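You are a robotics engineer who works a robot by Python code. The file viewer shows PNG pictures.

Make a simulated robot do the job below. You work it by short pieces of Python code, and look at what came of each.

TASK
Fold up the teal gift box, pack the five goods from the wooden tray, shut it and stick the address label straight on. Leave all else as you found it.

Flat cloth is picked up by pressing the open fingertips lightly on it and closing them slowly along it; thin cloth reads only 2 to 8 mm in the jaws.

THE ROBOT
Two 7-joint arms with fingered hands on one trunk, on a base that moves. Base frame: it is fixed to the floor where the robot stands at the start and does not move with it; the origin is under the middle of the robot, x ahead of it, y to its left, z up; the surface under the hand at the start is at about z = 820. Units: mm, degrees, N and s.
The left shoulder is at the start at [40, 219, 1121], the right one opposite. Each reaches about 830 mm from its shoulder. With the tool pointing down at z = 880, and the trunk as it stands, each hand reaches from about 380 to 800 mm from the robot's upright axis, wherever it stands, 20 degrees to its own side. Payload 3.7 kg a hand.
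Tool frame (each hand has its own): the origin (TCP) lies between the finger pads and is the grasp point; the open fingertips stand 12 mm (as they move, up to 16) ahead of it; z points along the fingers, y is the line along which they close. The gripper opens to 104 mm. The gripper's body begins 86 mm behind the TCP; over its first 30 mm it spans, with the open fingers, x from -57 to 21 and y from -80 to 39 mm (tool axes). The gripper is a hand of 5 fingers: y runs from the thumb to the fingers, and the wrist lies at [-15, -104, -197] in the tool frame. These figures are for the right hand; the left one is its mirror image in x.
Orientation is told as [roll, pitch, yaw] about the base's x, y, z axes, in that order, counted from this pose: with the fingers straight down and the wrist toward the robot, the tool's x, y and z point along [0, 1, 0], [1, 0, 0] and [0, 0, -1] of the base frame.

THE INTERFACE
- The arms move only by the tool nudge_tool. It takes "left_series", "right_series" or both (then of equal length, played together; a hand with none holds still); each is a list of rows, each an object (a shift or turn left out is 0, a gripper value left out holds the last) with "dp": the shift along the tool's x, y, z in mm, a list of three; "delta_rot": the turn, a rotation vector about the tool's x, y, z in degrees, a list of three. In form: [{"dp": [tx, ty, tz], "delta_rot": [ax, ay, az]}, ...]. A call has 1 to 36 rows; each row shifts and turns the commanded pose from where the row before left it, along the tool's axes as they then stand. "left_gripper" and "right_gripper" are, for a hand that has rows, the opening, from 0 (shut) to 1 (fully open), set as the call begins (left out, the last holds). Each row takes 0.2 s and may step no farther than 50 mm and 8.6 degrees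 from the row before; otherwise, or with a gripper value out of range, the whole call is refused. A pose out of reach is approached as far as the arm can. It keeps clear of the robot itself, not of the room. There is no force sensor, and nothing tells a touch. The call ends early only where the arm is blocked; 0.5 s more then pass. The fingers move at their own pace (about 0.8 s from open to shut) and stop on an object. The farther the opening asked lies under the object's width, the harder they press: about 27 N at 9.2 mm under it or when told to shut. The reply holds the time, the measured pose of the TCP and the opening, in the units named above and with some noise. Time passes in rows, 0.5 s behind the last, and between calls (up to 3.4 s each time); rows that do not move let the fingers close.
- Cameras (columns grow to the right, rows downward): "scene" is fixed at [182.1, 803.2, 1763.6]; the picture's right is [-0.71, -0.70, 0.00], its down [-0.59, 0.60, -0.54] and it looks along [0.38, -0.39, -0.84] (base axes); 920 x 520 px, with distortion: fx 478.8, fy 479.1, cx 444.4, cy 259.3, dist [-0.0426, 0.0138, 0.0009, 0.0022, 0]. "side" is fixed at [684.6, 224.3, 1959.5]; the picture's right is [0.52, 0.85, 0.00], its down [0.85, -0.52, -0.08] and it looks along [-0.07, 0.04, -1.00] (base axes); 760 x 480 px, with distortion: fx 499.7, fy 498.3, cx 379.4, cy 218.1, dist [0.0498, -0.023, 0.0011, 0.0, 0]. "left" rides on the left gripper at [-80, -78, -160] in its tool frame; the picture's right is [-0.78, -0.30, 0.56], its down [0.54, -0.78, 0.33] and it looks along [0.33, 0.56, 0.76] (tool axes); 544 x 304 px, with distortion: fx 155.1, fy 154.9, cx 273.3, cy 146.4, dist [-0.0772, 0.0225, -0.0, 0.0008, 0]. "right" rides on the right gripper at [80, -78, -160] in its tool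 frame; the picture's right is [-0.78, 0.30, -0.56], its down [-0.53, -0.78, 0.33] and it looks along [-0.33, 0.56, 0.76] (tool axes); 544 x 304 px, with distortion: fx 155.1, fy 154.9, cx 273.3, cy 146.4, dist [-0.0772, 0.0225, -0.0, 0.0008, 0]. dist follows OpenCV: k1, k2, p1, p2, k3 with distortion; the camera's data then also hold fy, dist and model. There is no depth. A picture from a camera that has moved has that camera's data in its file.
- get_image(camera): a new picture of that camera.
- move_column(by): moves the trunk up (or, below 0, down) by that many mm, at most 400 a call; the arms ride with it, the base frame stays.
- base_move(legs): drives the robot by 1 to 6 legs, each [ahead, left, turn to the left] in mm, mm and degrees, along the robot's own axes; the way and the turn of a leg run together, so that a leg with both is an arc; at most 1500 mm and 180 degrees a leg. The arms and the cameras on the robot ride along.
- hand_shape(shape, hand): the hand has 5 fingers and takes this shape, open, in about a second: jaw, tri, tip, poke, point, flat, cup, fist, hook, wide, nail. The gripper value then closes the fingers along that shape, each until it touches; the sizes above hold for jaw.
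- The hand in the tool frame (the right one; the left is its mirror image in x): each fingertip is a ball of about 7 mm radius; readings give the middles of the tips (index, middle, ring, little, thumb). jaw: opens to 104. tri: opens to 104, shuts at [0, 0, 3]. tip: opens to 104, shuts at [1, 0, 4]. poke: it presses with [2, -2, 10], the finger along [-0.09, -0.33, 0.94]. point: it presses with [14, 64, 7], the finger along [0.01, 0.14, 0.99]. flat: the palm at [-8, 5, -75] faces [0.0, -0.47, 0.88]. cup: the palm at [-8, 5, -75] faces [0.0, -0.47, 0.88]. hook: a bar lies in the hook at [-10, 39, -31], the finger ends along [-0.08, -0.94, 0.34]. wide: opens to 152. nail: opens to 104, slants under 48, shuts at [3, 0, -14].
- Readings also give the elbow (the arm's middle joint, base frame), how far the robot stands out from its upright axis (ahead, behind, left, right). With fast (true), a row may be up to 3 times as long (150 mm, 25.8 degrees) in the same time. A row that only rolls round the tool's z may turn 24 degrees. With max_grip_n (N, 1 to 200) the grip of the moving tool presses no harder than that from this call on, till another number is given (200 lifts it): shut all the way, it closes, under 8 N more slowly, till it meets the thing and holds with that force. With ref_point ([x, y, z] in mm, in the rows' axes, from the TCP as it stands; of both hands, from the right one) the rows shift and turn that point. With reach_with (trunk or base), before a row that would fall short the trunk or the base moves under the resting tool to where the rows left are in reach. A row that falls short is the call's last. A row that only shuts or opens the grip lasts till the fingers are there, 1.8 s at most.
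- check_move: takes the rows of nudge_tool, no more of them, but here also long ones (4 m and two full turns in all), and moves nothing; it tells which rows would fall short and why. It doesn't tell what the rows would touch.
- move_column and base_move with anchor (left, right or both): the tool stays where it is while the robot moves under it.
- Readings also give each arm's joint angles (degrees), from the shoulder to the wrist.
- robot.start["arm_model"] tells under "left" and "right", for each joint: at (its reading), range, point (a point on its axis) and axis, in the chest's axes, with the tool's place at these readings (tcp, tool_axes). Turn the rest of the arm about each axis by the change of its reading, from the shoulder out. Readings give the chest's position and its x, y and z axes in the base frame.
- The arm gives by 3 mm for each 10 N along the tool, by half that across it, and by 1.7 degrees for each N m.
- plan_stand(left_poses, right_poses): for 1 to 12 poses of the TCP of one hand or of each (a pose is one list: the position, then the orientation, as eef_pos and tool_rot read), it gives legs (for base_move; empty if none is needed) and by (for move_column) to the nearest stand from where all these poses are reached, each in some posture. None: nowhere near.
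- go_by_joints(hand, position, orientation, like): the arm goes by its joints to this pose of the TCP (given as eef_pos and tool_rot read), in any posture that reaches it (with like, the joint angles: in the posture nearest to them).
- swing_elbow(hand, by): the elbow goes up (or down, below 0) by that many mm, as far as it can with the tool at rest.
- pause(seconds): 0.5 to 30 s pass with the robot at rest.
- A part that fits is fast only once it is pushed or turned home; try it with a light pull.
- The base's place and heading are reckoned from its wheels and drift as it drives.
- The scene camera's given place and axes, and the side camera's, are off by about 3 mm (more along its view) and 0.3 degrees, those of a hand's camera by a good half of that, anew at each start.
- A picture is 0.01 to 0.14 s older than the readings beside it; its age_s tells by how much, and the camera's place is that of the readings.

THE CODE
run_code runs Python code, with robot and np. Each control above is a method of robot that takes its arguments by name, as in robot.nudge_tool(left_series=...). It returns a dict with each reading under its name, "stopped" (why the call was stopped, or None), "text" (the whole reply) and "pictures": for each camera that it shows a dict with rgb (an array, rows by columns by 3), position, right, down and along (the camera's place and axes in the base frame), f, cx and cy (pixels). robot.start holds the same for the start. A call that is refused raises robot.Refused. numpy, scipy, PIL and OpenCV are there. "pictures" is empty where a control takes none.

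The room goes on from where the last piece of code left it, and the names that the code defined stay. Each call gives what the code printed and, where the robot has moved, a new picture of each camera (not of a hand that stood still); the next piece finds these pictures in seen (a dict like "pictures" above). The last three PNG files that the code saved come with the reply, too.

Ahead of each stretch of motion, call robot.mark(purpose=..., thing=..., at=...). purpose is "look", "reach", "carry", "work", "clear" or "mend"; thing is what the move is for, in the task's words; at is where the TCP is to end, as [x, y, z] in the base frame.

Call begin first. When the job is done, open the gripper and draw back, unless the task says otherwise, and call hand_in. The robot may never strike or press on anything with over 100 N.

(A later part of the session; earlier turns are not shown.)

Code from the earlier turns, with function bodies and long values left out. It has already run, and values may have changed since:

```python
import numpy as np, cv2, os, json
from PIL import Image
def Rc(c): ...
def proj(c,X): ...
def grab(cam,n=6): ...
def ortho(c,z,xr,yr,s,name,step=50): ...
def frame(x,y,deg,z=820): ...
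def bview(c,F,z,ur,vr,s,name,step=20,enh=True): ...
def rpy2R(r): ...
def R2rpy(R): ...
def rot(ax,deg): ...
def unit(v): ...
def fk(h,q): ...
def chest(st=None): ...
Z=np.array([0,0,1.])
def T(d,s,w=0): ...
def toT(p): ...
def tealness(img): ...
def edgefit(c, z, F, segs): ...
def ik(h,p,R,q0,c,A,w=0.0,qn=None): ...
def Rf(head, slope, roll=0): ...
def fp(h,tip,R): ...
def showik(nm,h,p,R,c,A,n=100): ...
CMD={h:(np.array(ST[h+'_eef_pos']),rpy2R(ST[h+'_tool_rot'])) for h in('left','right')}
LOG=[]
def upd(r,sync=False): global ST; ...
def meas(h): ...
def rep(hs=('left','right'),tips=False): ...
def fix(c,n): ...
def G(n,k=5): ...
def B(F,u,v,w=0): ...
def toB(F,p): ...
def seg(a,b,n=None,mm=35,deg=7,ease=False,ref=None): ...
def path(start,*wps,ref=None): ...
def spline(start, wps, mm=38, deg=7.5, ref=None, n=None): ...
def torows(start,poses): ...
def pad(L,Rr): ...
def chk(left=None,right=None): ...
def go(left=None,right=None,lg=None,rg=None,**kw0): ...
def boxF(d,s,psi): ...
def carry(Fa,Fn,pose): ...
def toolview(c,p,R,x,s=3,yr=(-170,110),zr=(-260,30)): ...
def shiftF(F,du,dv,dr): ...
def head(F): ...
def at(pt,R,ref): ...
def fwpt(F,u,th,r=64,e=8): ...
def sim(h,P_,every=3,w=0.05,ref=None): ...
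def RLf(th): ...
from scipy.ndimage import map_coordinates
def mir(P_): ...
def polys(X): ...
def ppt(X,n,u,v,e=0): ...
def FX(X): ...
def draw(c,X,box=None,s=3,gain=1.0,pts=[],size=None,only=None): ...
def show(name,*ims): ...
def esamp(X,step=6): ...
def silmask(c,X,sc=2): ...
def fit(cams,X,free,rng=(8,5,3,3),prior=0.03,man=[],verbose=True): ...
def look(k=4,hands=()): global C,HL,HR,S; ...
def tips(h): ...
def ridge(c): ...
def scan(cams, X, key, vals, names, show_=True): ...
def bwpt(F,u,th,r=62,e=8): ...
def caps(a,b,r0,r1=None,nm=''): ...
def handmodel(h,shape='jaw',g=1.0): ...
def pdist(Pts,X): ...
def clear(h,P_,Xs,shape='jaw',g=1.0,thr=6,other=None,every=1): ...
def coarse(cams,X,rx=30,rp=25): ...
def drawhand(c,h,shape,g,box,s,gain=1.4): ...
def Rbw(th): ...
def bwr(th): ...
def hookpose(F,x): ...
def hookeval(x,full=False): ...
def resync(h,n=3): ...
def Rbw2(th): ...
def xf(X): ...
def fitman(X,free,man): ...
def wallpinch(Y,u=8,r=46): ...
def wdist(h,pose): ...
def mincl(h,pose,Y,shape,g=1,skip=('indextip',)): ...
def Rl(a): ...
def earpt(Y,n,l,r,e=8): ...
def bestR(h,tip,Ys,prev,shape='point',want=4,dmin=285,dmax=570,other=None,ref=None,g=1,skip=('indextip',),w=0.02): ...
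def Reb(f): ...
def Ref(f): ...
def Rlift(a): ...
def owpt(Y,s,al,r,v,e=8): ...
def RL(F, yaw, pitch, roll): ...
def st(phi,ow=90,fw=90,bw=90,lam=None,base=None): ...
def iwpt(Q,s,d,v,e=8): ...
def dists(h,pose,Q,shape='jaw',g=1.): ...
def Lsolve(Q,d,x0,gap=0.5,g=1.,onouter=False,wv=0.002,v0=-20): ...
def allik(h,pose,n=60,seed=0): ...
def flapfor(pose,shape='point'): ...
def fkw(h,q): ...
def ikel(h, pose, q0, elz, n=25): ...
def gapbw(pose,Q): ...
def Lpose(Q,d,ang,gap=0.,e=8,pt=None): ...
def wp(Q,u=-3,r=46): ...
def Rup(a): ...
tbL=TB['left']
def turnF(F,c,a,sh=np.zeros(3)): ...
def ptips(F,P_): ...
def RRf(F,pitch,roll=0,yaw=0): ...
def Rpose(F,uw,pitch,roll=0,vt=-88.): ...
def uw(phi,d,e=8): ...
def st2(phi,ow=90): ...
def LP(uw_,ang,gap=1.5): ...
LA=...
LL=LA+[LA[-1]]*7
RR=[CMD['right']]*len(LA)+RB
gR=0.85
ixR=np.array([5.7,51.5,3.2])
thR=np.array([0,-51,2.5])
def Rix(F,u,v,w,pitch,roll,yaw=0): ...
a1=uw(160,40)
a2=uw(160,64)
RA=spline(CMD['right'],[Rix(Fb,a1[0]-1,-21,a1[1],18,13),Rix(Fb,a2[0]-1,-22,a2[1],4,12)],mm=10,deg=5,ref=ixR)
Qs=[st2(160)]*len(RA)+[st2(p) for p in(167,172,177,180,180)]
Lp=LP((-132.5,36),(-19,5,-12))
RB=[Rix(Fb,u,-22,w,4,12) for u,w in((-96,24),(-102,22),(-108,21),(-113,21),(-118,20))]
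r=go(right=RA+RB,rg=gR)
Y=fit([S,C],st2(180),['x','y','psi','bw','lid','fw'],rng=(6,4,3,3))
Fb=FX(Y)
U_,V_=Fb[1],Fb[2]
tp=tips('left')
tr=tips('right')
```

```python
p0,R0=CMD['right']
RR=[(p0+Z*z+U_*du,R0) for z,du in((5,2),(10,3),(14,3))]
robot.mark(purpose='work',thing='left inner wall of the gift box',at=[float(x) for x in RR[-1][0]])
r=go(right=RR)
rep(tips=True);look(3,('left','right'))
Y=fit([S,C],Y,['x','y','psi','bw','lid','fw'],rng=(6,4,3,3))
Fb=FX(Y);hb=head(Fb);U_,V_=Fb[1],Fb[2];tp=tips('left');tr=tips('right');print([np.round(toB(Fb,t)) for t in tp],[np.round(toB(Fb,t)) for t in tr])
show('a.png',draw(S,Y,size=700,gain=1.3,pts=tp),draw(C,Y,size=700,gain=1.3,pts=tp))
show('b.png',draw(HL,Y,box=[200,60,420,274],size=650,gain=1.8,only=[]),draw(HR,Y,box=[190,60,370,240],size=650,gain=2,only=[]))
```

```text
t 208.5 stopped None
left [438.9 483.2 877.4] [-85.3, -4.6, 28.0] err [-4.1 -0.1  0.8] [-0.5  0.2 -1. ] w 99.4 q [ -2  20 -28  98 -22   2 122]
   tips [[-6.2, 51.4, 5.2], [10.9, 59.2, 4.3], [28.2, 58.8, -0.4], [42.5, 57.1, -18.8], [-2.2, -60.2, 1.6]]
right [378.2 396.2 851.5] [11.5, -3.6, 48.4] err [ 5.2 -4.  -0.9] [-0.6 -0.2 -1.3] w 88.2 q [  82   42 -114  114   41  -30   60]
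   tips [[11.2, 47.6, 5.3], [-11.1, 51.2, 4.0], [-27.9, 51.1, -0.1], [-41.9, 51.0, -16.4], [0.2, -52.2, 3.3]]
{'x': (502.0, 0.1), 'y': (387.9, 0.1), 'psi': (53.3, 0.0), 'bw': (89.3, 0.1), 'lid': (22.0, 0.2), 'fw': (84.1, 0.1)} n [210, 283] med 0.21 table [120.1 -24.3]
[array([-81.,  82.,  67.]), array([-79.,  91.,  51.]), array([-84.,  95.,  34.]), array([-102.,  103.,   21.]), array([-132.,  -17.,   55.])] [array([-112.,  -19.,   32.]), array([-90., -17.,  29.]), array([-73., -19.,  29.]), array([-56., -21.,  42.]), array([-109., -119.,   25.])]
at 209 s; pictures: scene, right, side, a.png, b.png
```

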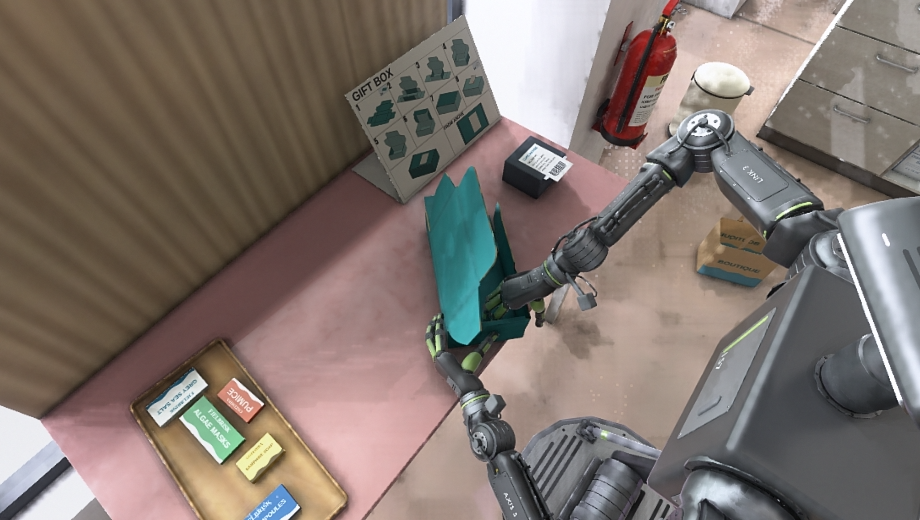

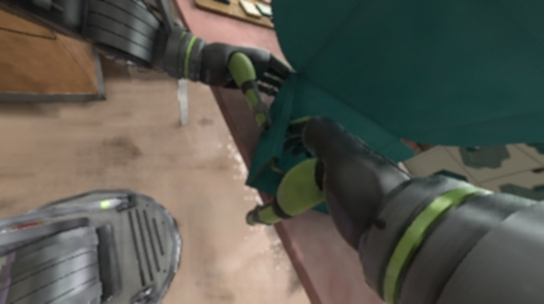

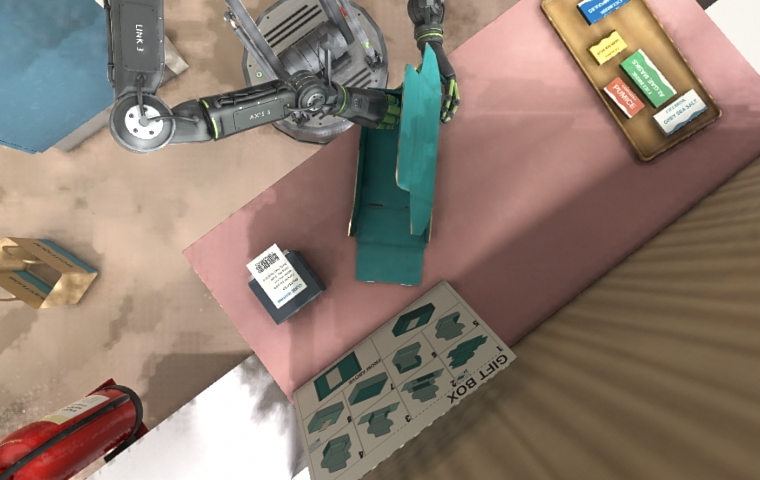

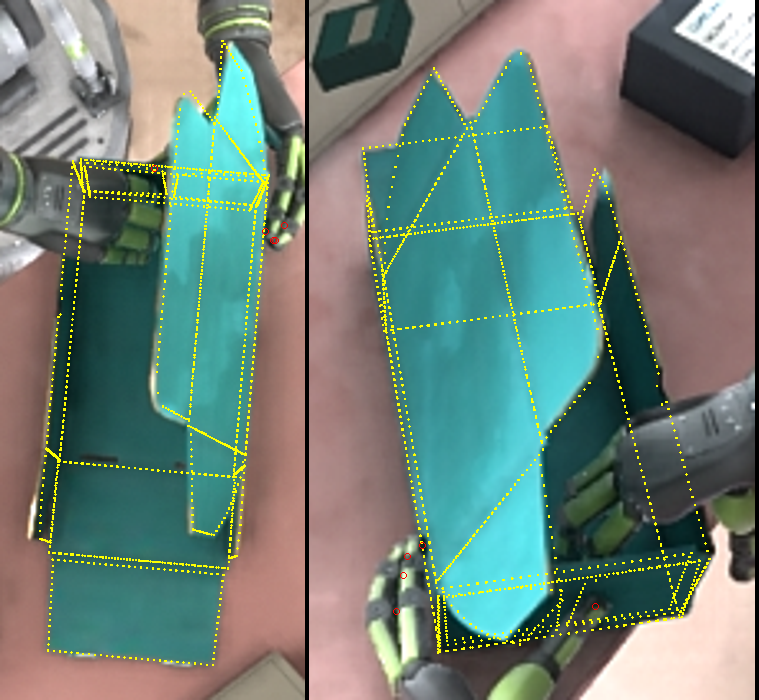

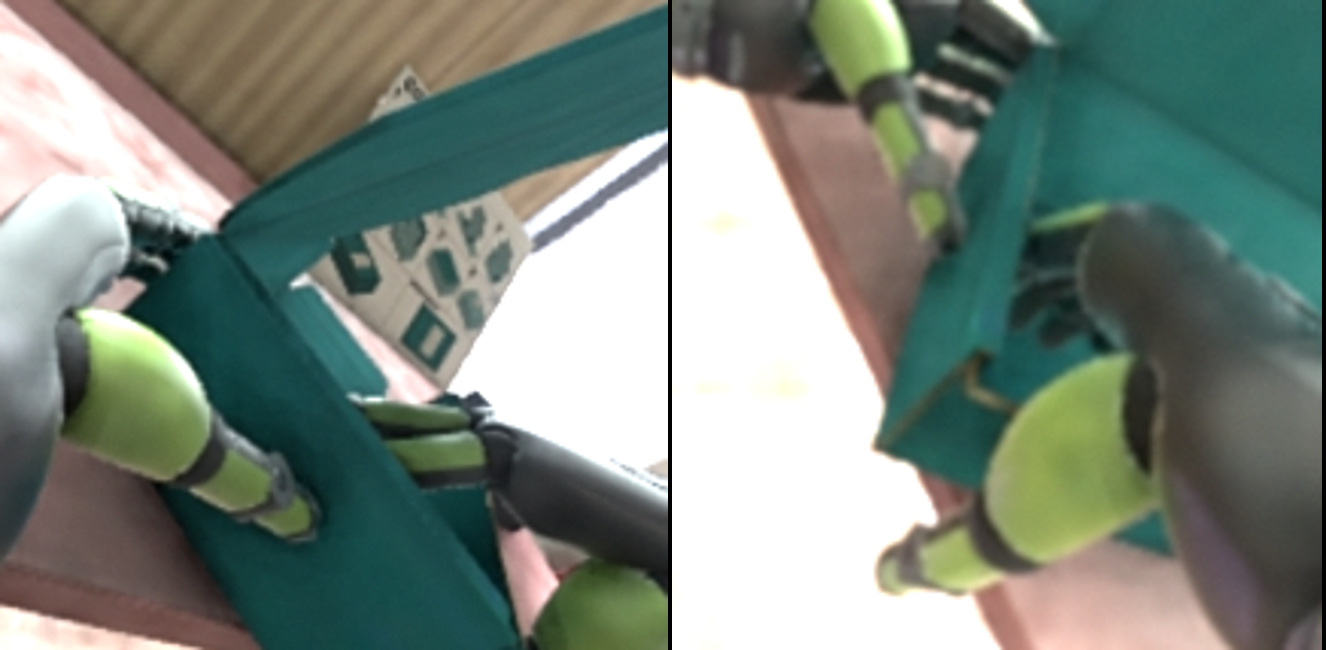

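```python
look(6,('left','right'))
Ya={**Y,'brL':90,'iwL':90}
Ya=fit([S,C],Ya,['x','y','psi','bw','lid','fw','owL','tv','z'],rng=(3,3,3))
on=['fw','owL','brL','fl','bw']
show('b.png',draw(HR,Ya,box=[235,60,325,200],size=800,gain=2.2,only=[]),draw(HR,Ya,box=[235,60,325,200],size=800,gain=2.2,only=on))
show('c.png',draw(HL,Ya,box=[235,120,385,304],size=700,gain=2.2,only=[]),draw(HL,Ya,box=[235,120,385,304],size=700,gain=2.2,only=on))
show('a.png',draw(C,Ya,box=[465,295,545,355],size=450,gain=2.2,only=[]),draw(C,Ya,box=[465,295,545,355],size=450,gain=2.2,only=on))
```

```text
{'x': (501.5, 0.2), 'y': (388.1, 0.2), 'psi': (53.2, 0.0), 'bw': (89.2, 0.1), 'lid': (22.2, 0.2), 'fw': (84.0, 0.2), 'owL': (89.4, 0.4), 'tv': (1.1, 0.1), 'z': (0.2, 0.4)} n [202, 284] med 0.18 table [119.7 -24.1]
at 209 s; pictures: b.png, c.png, a.png
```

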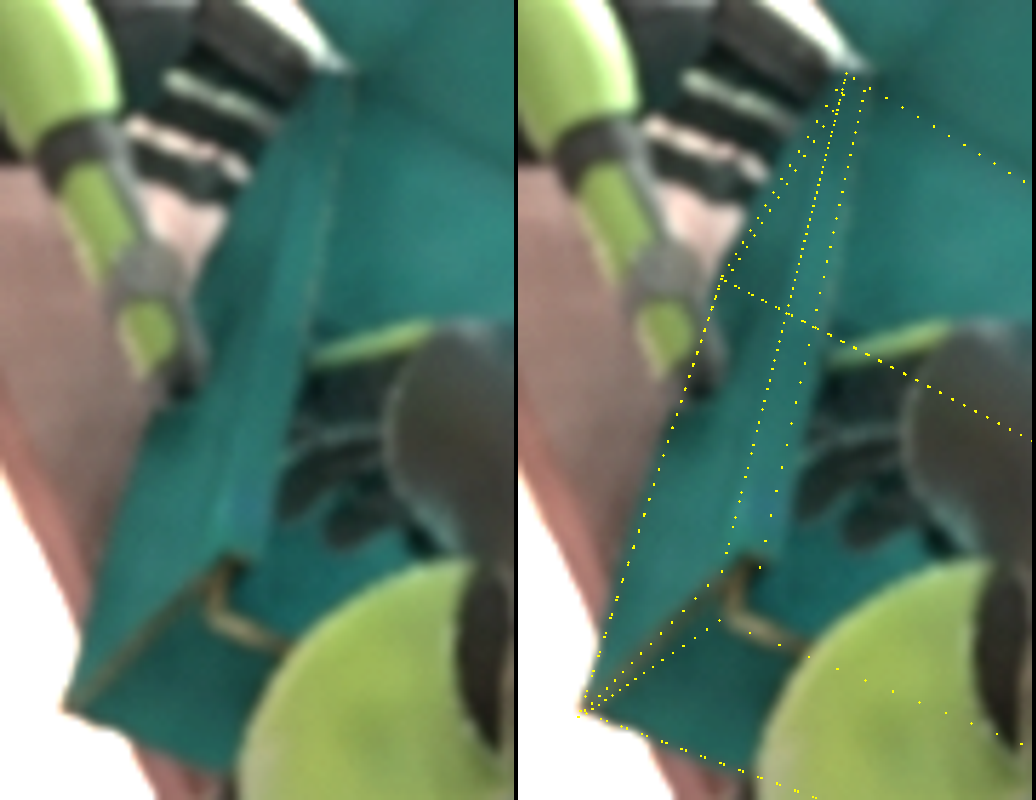

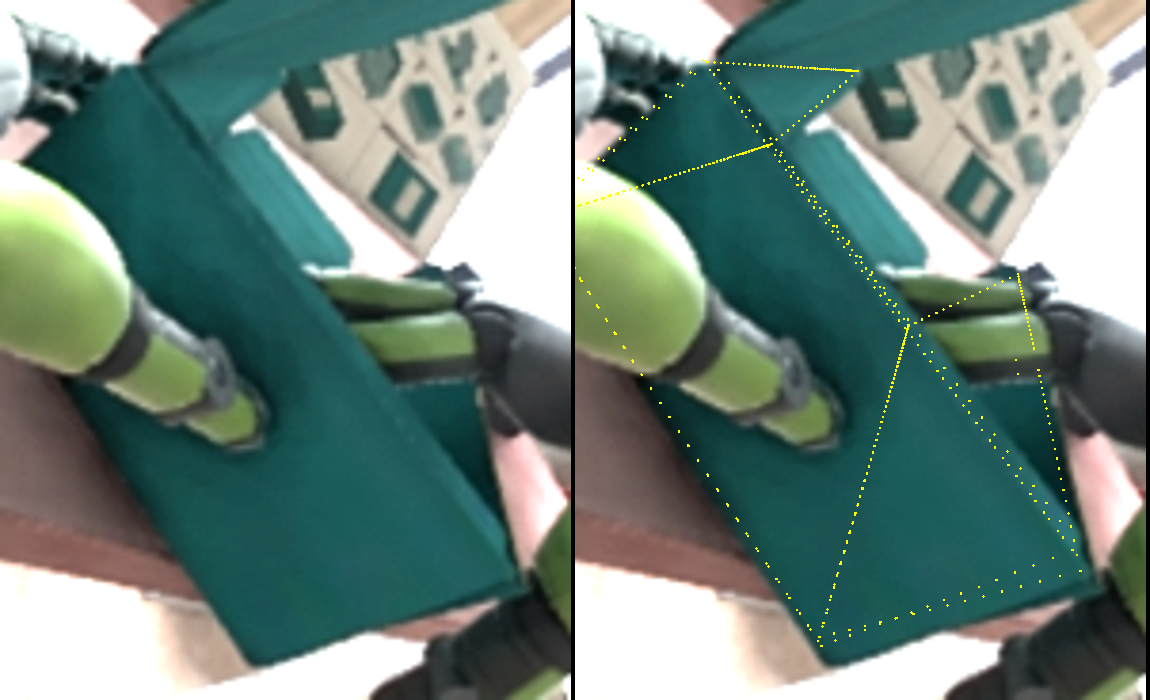

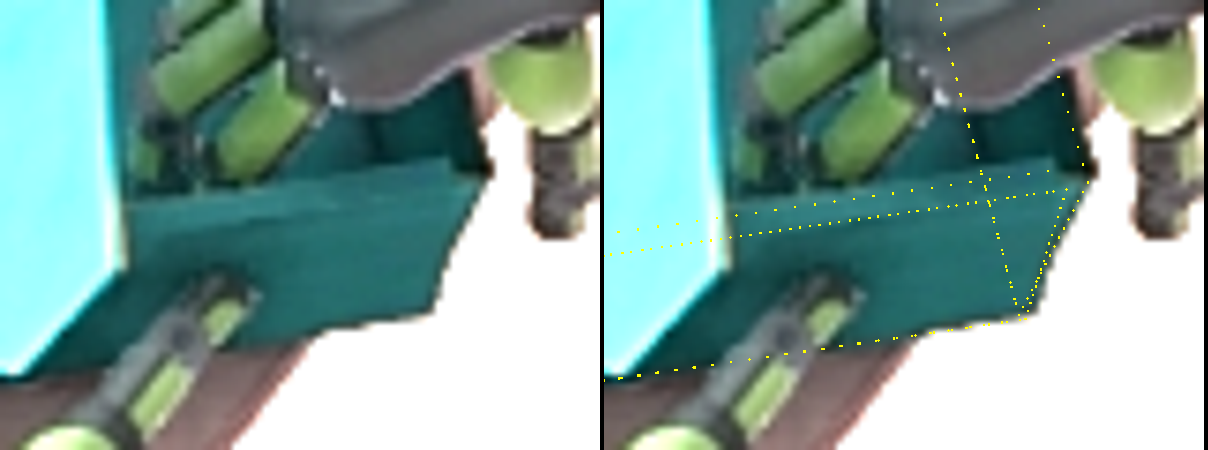

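```python
print([ (l['t'],[x for x in l['text'].split('\n') if 'lick' in x or 'ound' in x or 'hear' in x]) for l in LOG[-4:]], list(LOG[-1].keys()))
p0,R0=CMD['right']
RR=[(p0-Z*z,R0) for z in(4,8,12,15)]
robot.mark(purpose='work',thing='tabs of the left inner wall',at=[float(x) for x in RR[-1][0]])
r=go(right=RR);print([l for l in r['text'].split('\n') if not l.startswith(('left_','right_'))])
rep(tips=True);look(6,('left','right'))
Ya=fit([S,C],Ya,['x','y','psi','bw','lid','fw','owL','tv','z'],rng=(4,3,3))
Fb=FX(Ya);tp=tips('left');tr=tips('right');print([np.round(toB(Fb,t)) for t in tp],[np.round(toB(Fb,t)) for t in tr])
show('b.png',draw(HR,Ya,box=[225,50,315,190],size=800,gain=2.2,only=[]),draw(HR,Ya,box=[225,50,315,190],size=800,gain=2.2,only=on))
show('c.png',draw(HL,Ya,box=[235,120,385,304],size=700,gain=2.2,only=[]),draw(HL,Ya,box=[235,120,385,304],size=700,gain=2.2,only=on))
show('a.png',draw(C,Ya,box=[465,295,545,355],size=450,gain=2.2,only=[]),draw(C,Ya,box=[465,295,545,355],size=450,gain=2.2,only=on))
```

```text
[(202.0, []), (204.9, []), (207.4, []), (208.5, [])] ['stopped', 'text', 't', 'left_eef_pos', 'left_tool_rot', 'left_width', 'left_shape', 'left_fingertips', 'left_joint angles', 'left_elbow', 'right_eef_pos', 'right_tool_rot', 'right_width', 'right_shape', 'right_fingertips', 'right_joint angles', 'right_elbow', "right joints allow a turn about the tool's z of", 'trunk travel left (down, up)', 'robot x, y, heading', 'stands out', 'chest position', 'chest axes']
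['t: 209.8', "right joints allow a turn about the tool's z of: [140.0, -30.0]", 'trunk travel left (down, up): [-444.0, 28.0]', 'robot x, y, heading: [-33.5, 397.4, 6.0]', 'stands out: [547.0, 313.0, 389.0, 487.0]', 'chest position: [-32.0, 397.5, 1204.5]', 'chest axes: [[0.9951, 0.0992, -0.001], [-0.0992, 0.9951, 0.0001], [0.001, 0.0, 1.0]]']
t 209.8 stopped None
left [440.7 482.8 875.3] [-85.1, -4.4, 28.3] err [-2.3 -0.5 -1.3] [-0.4  0.5 -0.6] w 96.4 q [ -2  20 -28  98 -22   2 122]
   tips [[-4.7, 52.3, 4.6], [10.9, 59.2, 4.3], [28.2, 58.8, -0.4], [42.5, 57.1, -18.8], [1.0, -59.0, 1.4]]
right [376.3 397.6 839.5] [11.9, -4.2, 49.0] err [ 3.3 -2.6  2.1] [ 0.1 -0.3 -0.6] w 89.3 q [  79   41 -114  113   38  -28   60]
   tips [[5.7, 51.4, 3.8], [-11.1, 51.2, 4.0], [-27.9, 51.1, -0.1], [-41.9, 51.0, -16.4], [0.2, -52.2, 3.3]]
{'x': (505.0, 0.2), 'y': (388.0, 0.2), 'psi': (52.6, 0.0), 'bw': (90.8, 0.1), 'lid': (22.3, 0.2), 'fw': (84.0, 0.2), 'owL': (90.0, 0.4), 'tv': (0.2, 0.1), 'z': (-2.1, 0.4)} n [213, 268] med 0.18 table [123.1 -24.6]
[array([-83.,  81.,  64.]), array([-81.,  90.,  49.]), array([-86.,  93.,  32.]), array([-104.,  100.,   19.]), array([-132.,  -18.,   50.])] [array([-111.,  -19.,   21.]), array([-95., -20.,  17.]), array([-78., -21.,  18.]), array([-61., -23.,  31.]), array([-112., -122.,   12.])]
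at 211 s; pictures: scene, right, side, b.png, c.png, a.png
```

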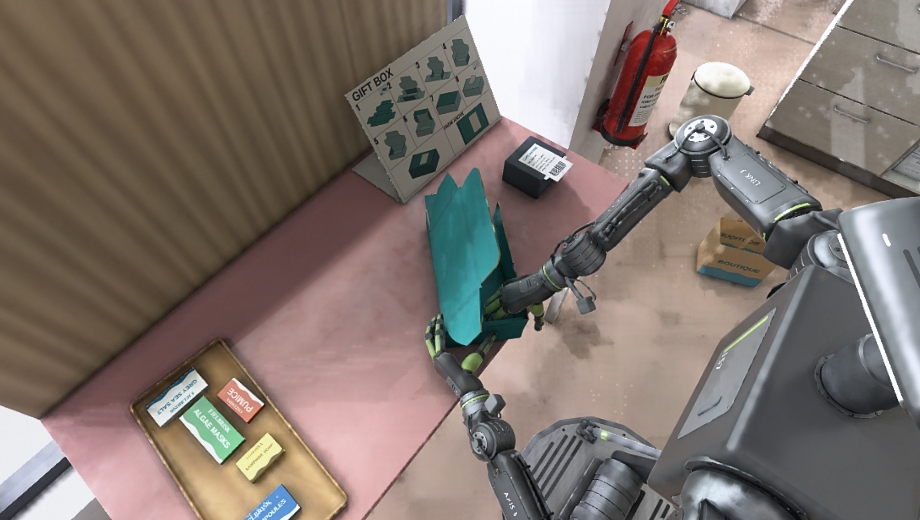

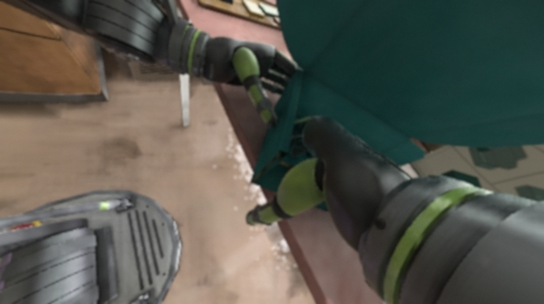

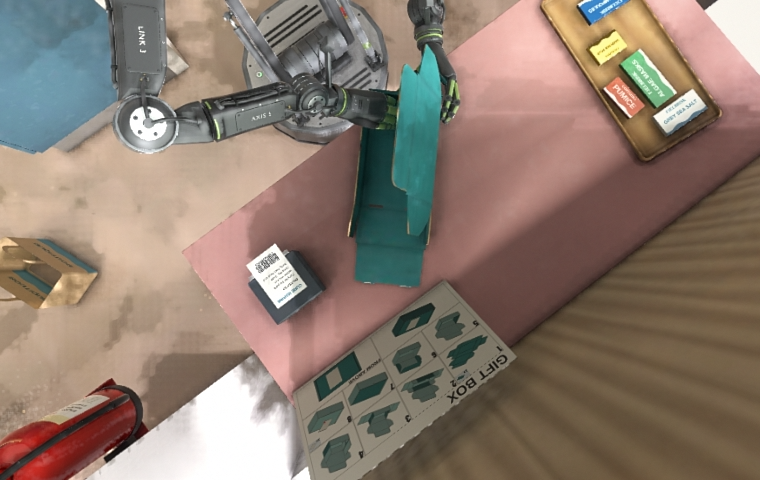

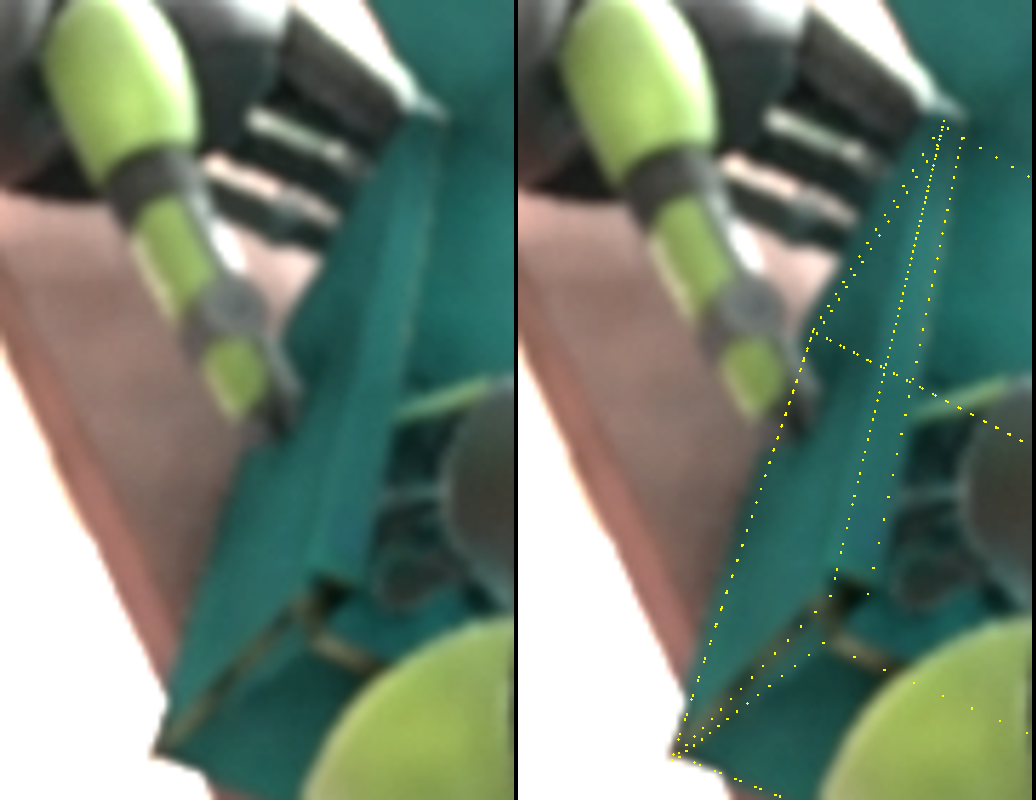

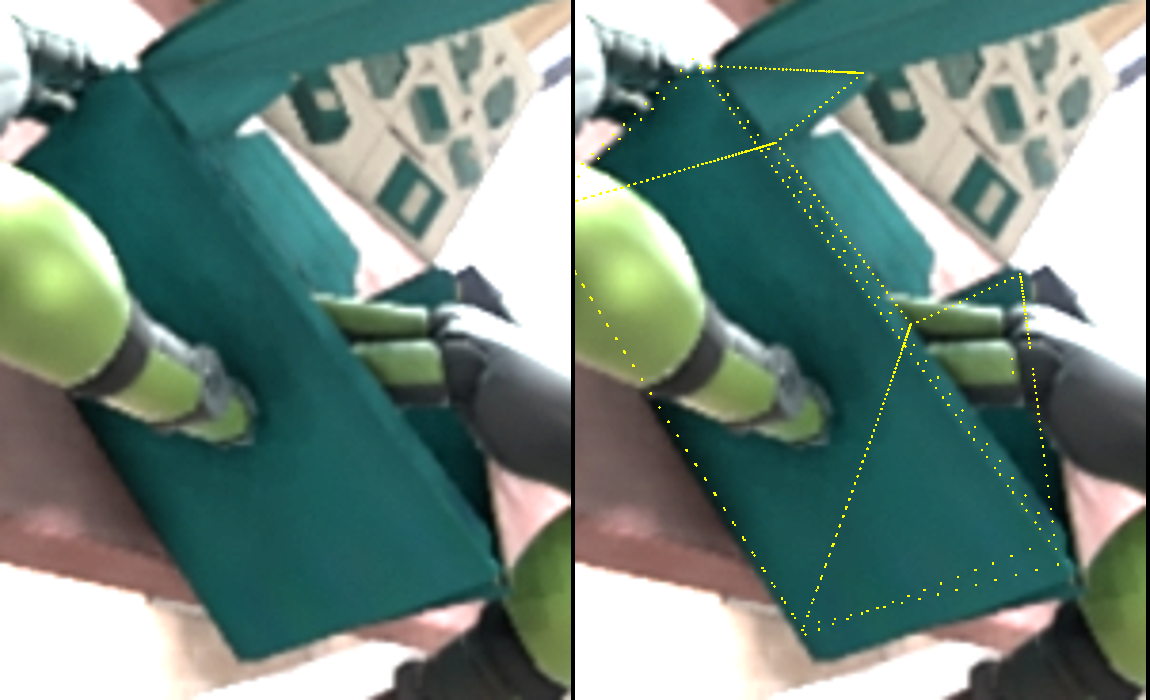

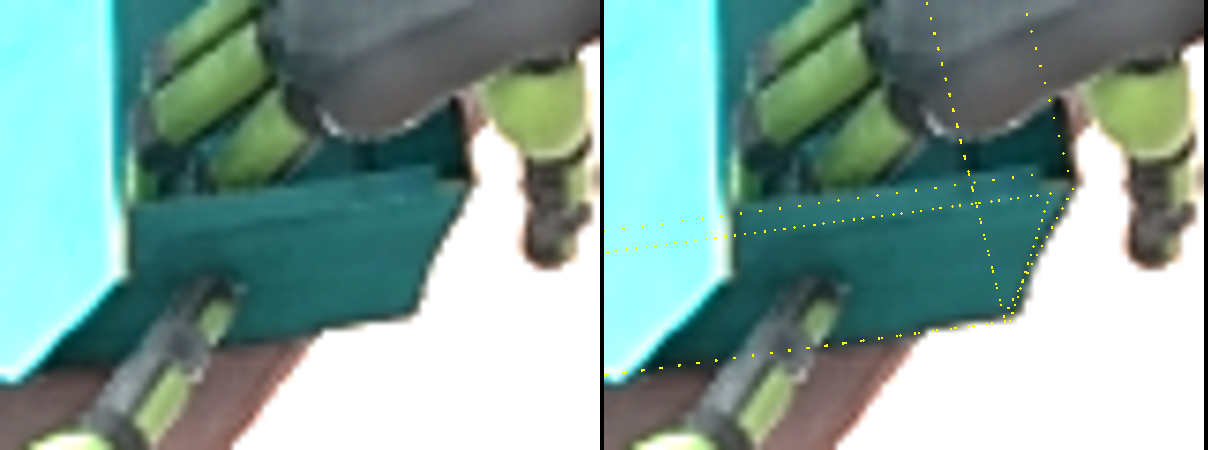

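```python
Y=fit([S,C],{**Ya,'tv':0,'z':0},['x','y','psi','bw','lid','fw'],rng=(4,3,3))
Fb=FX(Y);hb=head(Fb);U_,V_=Fb[1],Fb[2]
for fw in(84,90):
    D,nm,W,A=dists('right',meas('right'),{**Y,'fw':fw},g=0.85);i=D['fw'].argmin();print(fw,nm[i],round(D['fw'][i],1),np.round(toB(Fb,W[i])))
print(np.round(toB(Fb,CMD['right'][0]),1),np.round(toB(Fb,meas('right')[0]),1))
show('a.png',draw(C,Y,box=[480,260,560,350],size=700,gain=2,only=['fw']),draw(S,Y,box=[340,70,430,150],size=700,gain=2,only=['fw']))
```

```text
{'x': (504.8, 0.1), 'y': (388.3, 0.1), 'psi': (52.6, 0.0), 'bw': (90.9, 0.1), 'lid': (22.0, 0.2), 'fw': (84.2, 0.2)} n [216, 267] med 0.18 table [123.  -24.2]
84 thenar -7.6 [-101.  -99.   79.]
90 thenar 0.7 [-101.  -99.   79.]
[-111.9  -70.5   17.4] [-107.7  -70.6   19.5]
at 211 s; pictures: a.png
```

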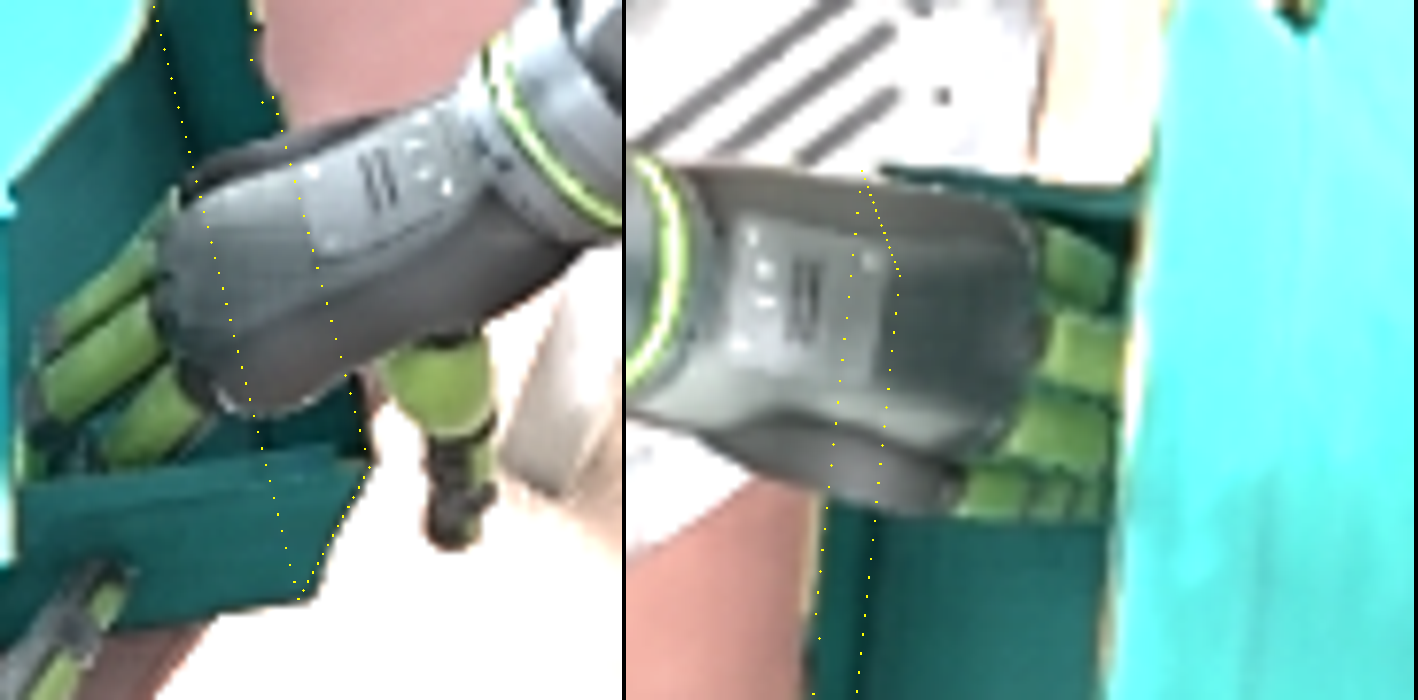

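```python
Rp=RRf(Fb,1,0);pp=B(Fb,-52,-79,47)
RR=spline(CMD['right'],[(B(Fb,-88,-73,30),RRf(Fb,3,8)),(pp,Rp)],mm=18,deg=5)
clear('right',RR,{**Y,'fw':85},'jaw',[.6,.45]+[.35]*9,thr=1)
robot.mark(purpose='reach',thing='front wall of the gift box',at=[float(x) for x in pp])
r=go(right=RR,rg=0.35)
rep(tips=True);look(6,('left','right'))
Y=fit([S,C],Y,['x','y','psi','bw','lid','fw'],rng=(4,3,3))
Fb=FX(Y);hb=head(Fb);U_,V_=Fb[1],Fb[2];tp=tips('left');tr=tips('right');print([np.round(toB(Fb,t)) for t in tp],[np.round(toB(Fb,t)) for t in tr])
on=['fw','owL','brL','fl','iwL']
show('b.png',draw(HR,Y,box=[170,50,320,200],size=750,gain=2.2,only=[]),draw(HR,Y,box=[170,50,320,200],size=750,gain=2.2,only=on))
show('c.png',draw(HL,Y,box=[235,120,385,304],size=700,gain=2.2,only=[]),draw(HL,Y,box=[235,120,385,304],size=700,gain=2.2,only=on))
show('a.png',draw(S,Y,box=[355,75,425,125],size=450,gain=2.6,only=[]),draw(S,Y,box=[355,75,425,125],size=450,gain=2.6,only=on))
```

```text
r 0 thenar-fw -7
r 1 thenar-fw -2
t 212.2 stopped None
left [443.7 482.1 875.8] [-85.2, -4.9, 29.0] err [ 0.7 -1.2 -0.8] [-0.2 -0.   0.1] w 96.2 q [ -2  18 -27  98 -23   2 122]
   tips [[-6.1, 57.0, 3.4], [10.9, 59.2, 4.3], [28.2, 58.8, -0.4], [42.5, 57.1, -18.8], [-0.2, -59.1, 1.8]]
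right [414.4 357.1 868.7] [-0.1, -1.2, 52.7] err [-1.1 -0.   1.7] [ 0.1 -0.2  0.1] w 35.7 q [  92   41 -121  113   46  -32   51]
   tips [[6.0, 22.5, 3.8], [-11.2, 23.7, 3.0], [-27.2, 25.6, 0.8], [-43.0, 28.0, -11.7], [-0.2, -21.9, 1.8]]
{'x': (512.2, 0.1), 'y': (379.1, 0.1), 'psi': (53.4, 0.0), 'bw': (91.3, 0.1), 'lid': (21.5, 0.2), 'fw': (84.1, 0.1)} n [246, 287] med 0.23 table [129.4 -34.2]
[array([-90.,  92.,  66.]), array([-89.,  95.,  50.]), array([-94.,  99.,  33.]), array([-112.,  106.,   20.]), array([-139.,  -12.,   51.])] [array([-71., -53.,  45.]), array([-54., -52.,  46.]), array([-38., -51.,  48.]), array([-22., -49.,  61.]), array([-66., -98.,  46.])]
at 215 s; pictures: scene, right, left, side, b.png, c.png, a.png
```

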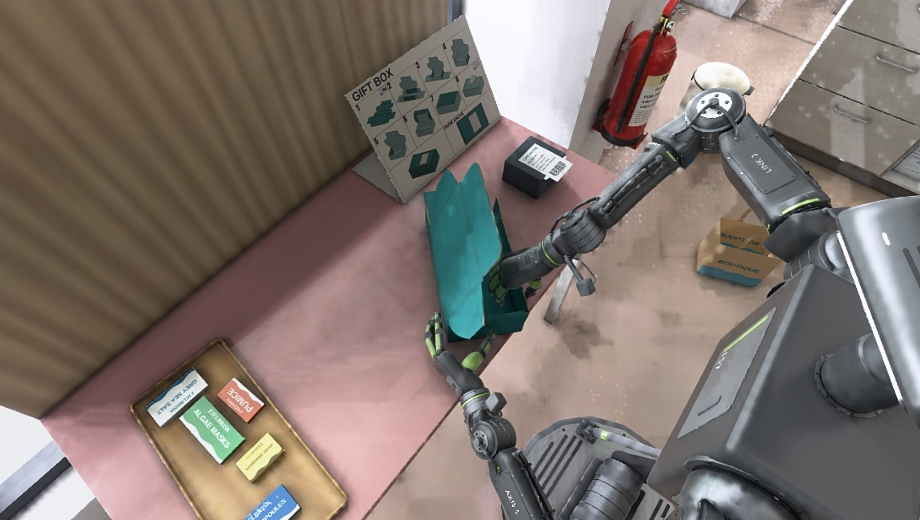

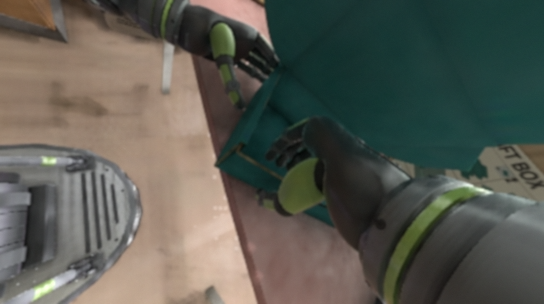

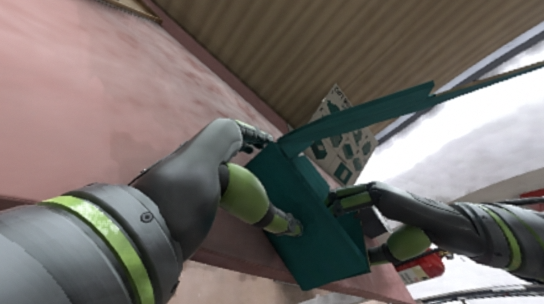

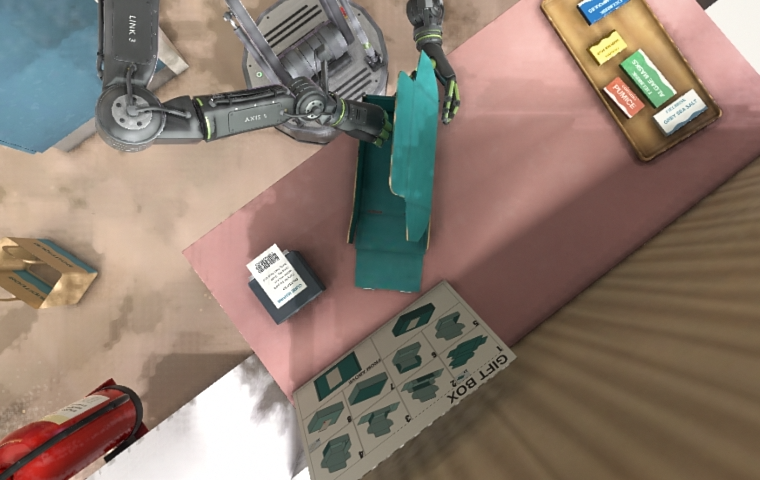

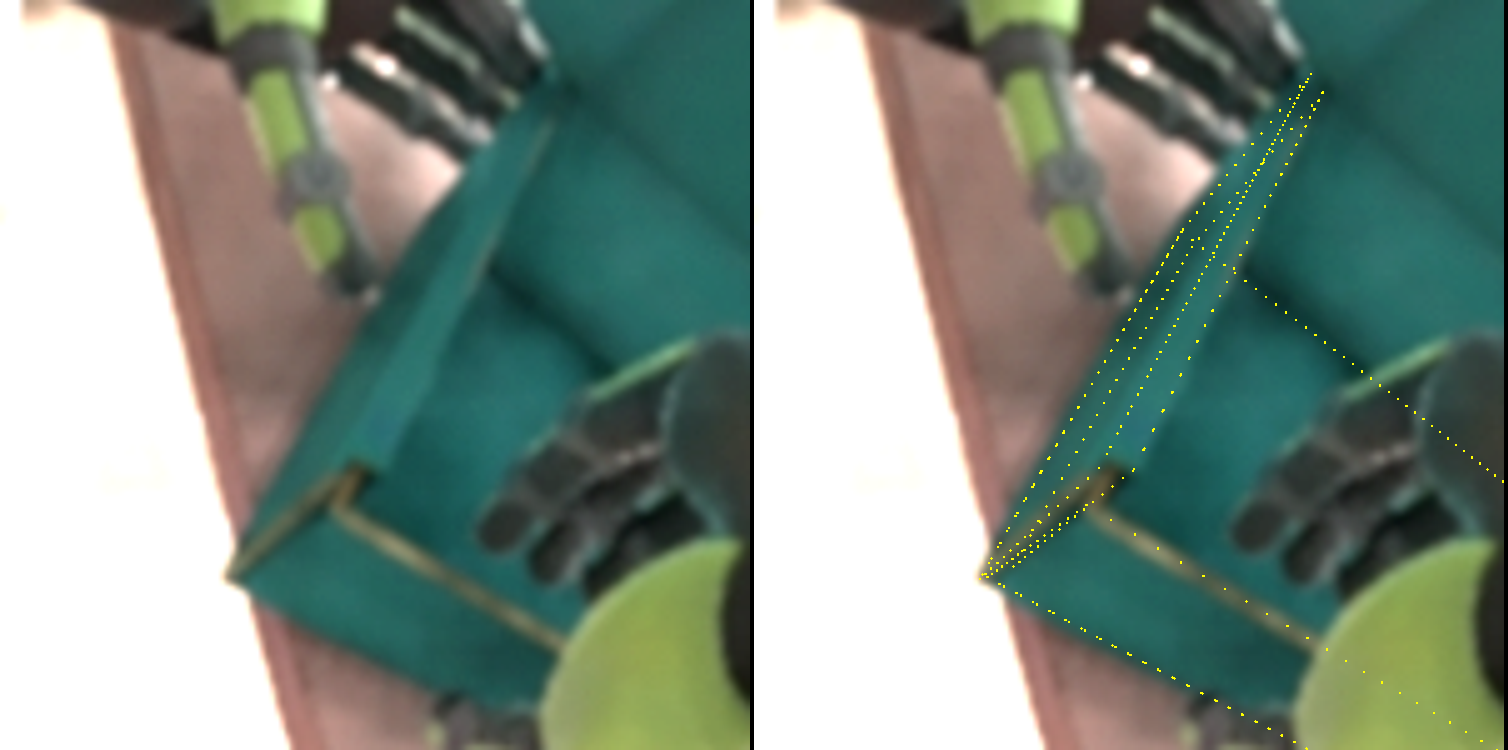

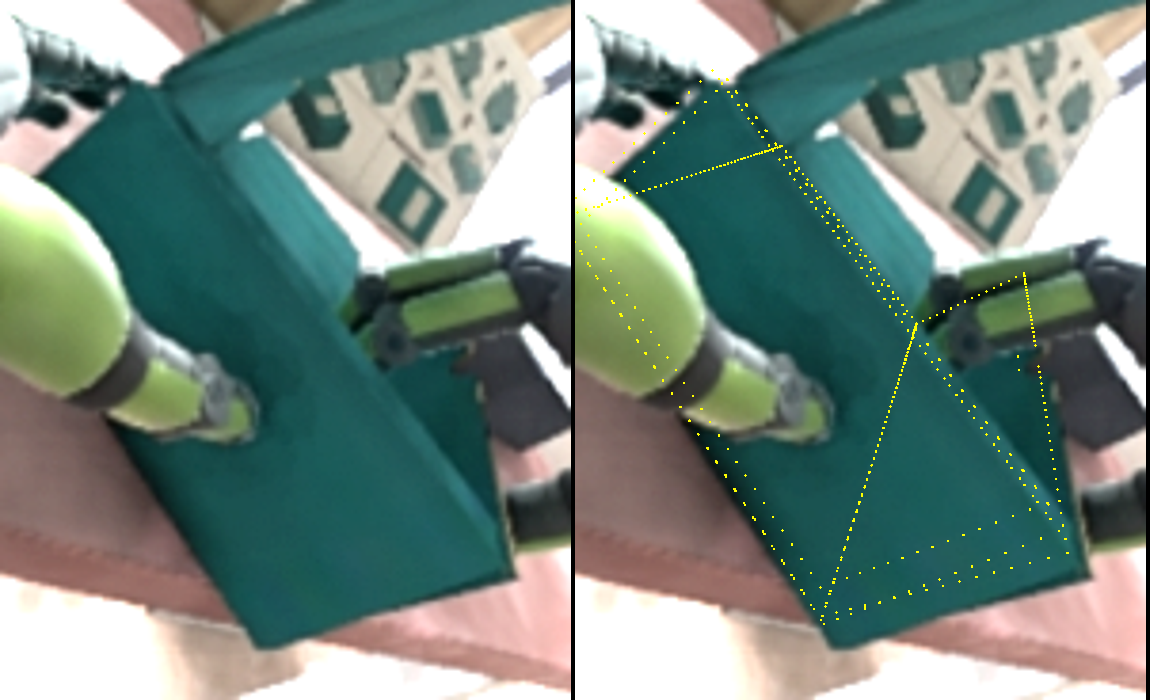

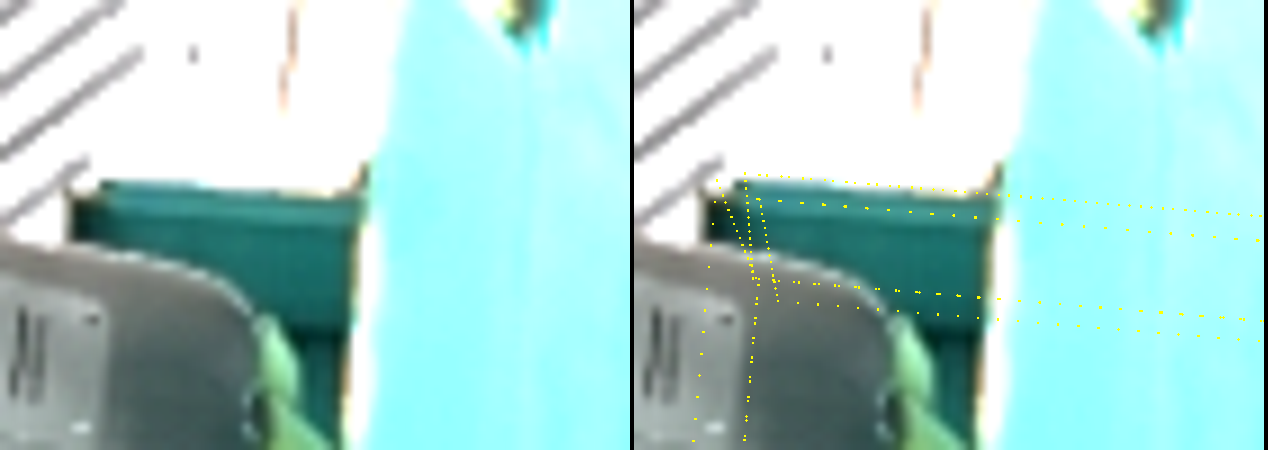

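```python
HL=grab('left',12)
def topprof(c,F,s,vs,name):
    # rectify onto the plane u=const of the outer face: apparent height of what is seen
    cb=toB(F,c['position']);print('cam in box',np.round(cb))
    ws=np.arange(74,96,.125);rows=[]
    V=np.arange(vs[0],vs[1],.25)
    P_=np.array([[B(F,s*125.5,v,w) for v in V] for w in ws[::-1]]);uv=proj(c,P_)
    im=np.stack([map_coordinates(c['rgb'][...,k].astype(float),[uv[...,1],uv[...,0]],order=3) for k in range(3)],-1)
    g=im[...,1];lo,hi=np.percentile(g,[2,90]);o=np.clip((im-lo*.8)/(hi*1.1-lo*.8)*255,0,255).astype(np.uint8)
    Image.fromarray(o).resize((o.shape[1]*3,o.shape[0]*3),Image.BICUBIC).save(name);return ws[::-1],V,im,cb
ws,V,im,cb=topprof(HL,Fb,-1,(-85,20),'a.png')
for v0 in(-72,-62,-50,-35):
    p=im[:,(V>v0-4)&(V<v0+4),1].mean(1);print(v0,[(float(w),int(x)) for w,x in zip(ws[24:130:6],p[24:130:6])])
el=(cb[2]-84)/(-125.5-cb[0]);print('flat strip would look',8*el,'mm; tilted 35 deg',8*np.cos(.61)*el+8*np.sin(.61))
```

```text
cam in box [-292.   27.  144.]
-72 [(92.875, 36), (92.125, 35), (91.375, 33), (90.625, 30), (89.875, 28), (89.125, 27), (88.375, 28), (87.625, 33), (86.875, 40), (86.125, 46), (85.375, 49), (84.625, 50), (83.875, 51), (83.125, 49), (82.375, 45), (81.625, 42), (80.875, 40), (80.125, 40)]
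-62 [(92.875, 28), (92.125, 28), (91.375, 28), (90.625, 28), (89.875, 28), (89.125, 27), (88.375, 28), (87.625, 34), (86.875, 44), (86.125, 50), (85.375, 51), (84.625, 50), (83.875, 49), (83.125, 47), (82.375, 44), (81.625, 42), (80.875, 40), (80.125, 40)]
-50 [(92.875, 28), (92.125, 28), (91.375, 28), (90.625, 28), (89.875, 28), (89.125, 28), (88.375, 29), (87.625, 34), (86.875, 41), (86.125, 45), (85.375, 46), (84.625, 46), (83.875, 45), (83.125, 44), (82.375, 43), (81.625, 41), (80.875, 40), (80.125, 39)]
-35 [(92.875, 30), (92.125, 30), (91.375, 31), (90.625, 31), (89.875, 30), (89.125, 30), (88.375, 31), (87.625, 33), (86.875, 36), (86.125, 39), (85.375, 40), (84.625, 40), (83.875, 40), (83.125, 40), (82.375, 40), (81.625, 40), (80.875, 39), (80.125, 38)]
flat strip would look 2.8632289104170723 mm; tilted 35 deg 6.929779581865075
at 218 s; pictures: a.png
```

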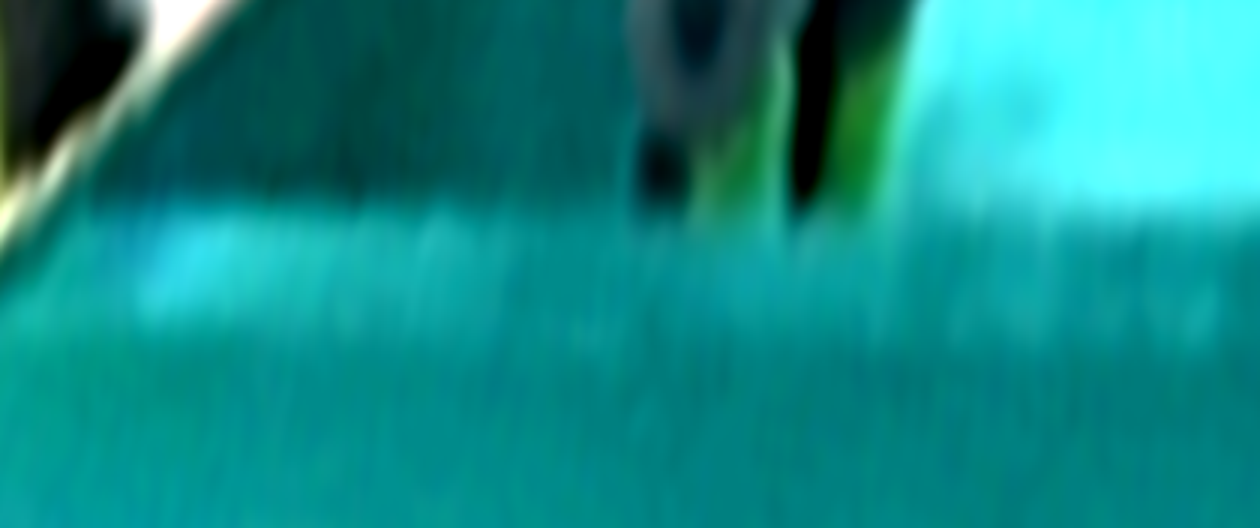

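```python
Y0=dict(Y)
robot.mark(purpose='work',thing='tabs of the left inner wall',at=[float(x) for x in B(Fb,-110,35,85)])
Qh={**Y0,'bw':90.5}
def LP(uw_,ang,gap=1.5): return Lpose(Qh,0,ang,gap=gap,pt=uw_)
LA=spline(CMD['left'],[LP((-141,82),(-23,7,8),1),LP((-134,99),(-24,9,14),1),LP((-122,96),(-23,10,14),1)],mm=16,deg=6,ref=tbL)
LA+=[LP((-121.5,w),(-23,10,14),1) for w in(89,83)]
pR=B(Fb,-65,-76.5,47)
RR=[CMD['right']]*3+[(pR,CMD['right'][1])]*(len(LA)-3)
print(np.round(toB(Fb,CMD['right'][0]),1));clear('left',LA,Qh,'jaw',1,thr=1,other=(RR,'jaw',0))
go(LA,RR,rg=0.0)
rep(tips=True);look(6,('left','right'))
Y=fit([S,C],{**Y,'fw':88},['x','y','psi','bw','lid','fw'],rng=(5,4,3,3))
Fb=FX(Y);hb=head(Fb);U_,V_=Fb[1],Fb[2];tp=tips('left');tr=tips('right');print([np.round(toB(Fb,t)) for t in tp],[np.round(toB(Fb,t)) for t in tr])
show('b.png',draw(HR,Y,box=[170,50,320,200],size=750,gain=2.2,only=[]),draw(HR,Y,box=[170,50,320,200],size=750,gain=2.2,only=on))
show('a.png',draw(S,Y,box=[355,75,425,125],size=450,gain=2.6,only=[]),draw(S,Y,box=[355,75,425,125],size=450,gain=2.6,only=on))
HL=grab('left',10);ws,V,im,cb=topprof(HL,Fb,-1,(-85,20),'c.png')
el=(cb[2]-84)/(-125.5-cb[0]);print('flat strip would look',8*el,'mm; tilted 35 deg',8*np.cos(.61)*el+8*np.sin(.61))
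```

```text
[-64.6 -75.3  47. ]
l 2 ringtip-bw 0
l 3 ringtip-bw 1
l 5 ringtip-bw 1; thumb-owL -1; thumbtip-brL -2; thumbtip-iwL -1
l 6 ringtip-bw 1; thumbtip-feL 0; thumb-owL -7; thumbtip-brL -8; thumbtip-iwL -5
t 220.3 stopped None
left [452.  468.  891.9] [-80.0, 14.3, 33.0] err [-0.  -2.7  2.4] [-0.5  0.3  0.2] w 95.7 q [  8  27 -40 108  -8 -28 131]
   tips [[-6.1, 57.0, 3.4], [10.9, 59.2, 4.3], [28.2, 58.8, -0.4], [42.5, 57.1, -18.8], [-4.8, -59.9, 0.6]]
right [413.3 356.6 867.9] [-0.2, -1.2, 52.6] err [-1.1  0.2  0.9] [ 0.  -0.3 -0. ] w 0.8 q [  92   41 -121  114   45  -32   51]
   tips [[6.5, -0.7, 3.4], [-10.9, 1.4, 1.7], [-27.2, 1.3, 1.2], [-42.5, 2.6, -12.3], [-0.3, -13.8, 2.3]]
{'x': (515.2, 0.1), 'y': (379.4, 0.1), 'psi': (52.8, 0.0), 'bw': (90.7, 0.1), 'lid': (22.6, 0.2), 'fw': (84.4, 0.2)} n [194, 253] med 0.16 table [132.5 -34.2]
[array([-81.,  84.,  63.]), array([-83.,  83.,  46.]), array([-92.,  81.,  31.]), array([-113.,   84.,   20.]), array([-122.,  -22.,   91.])] [array([-74., -80.,  44.]), array([-57., -78.,  46.]), array([-40., -79.,  47.]), array([-25., -78.,  60.]), array([-67., -93.,  45.])]
cam in box [-256.   38.  195.]
flat strip would look 6.807787062357706 mm; tilted 35 deg 10.162928852379444
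at 226 s; pictures: scene, right, left, side, b.png, a.png, c.png
```

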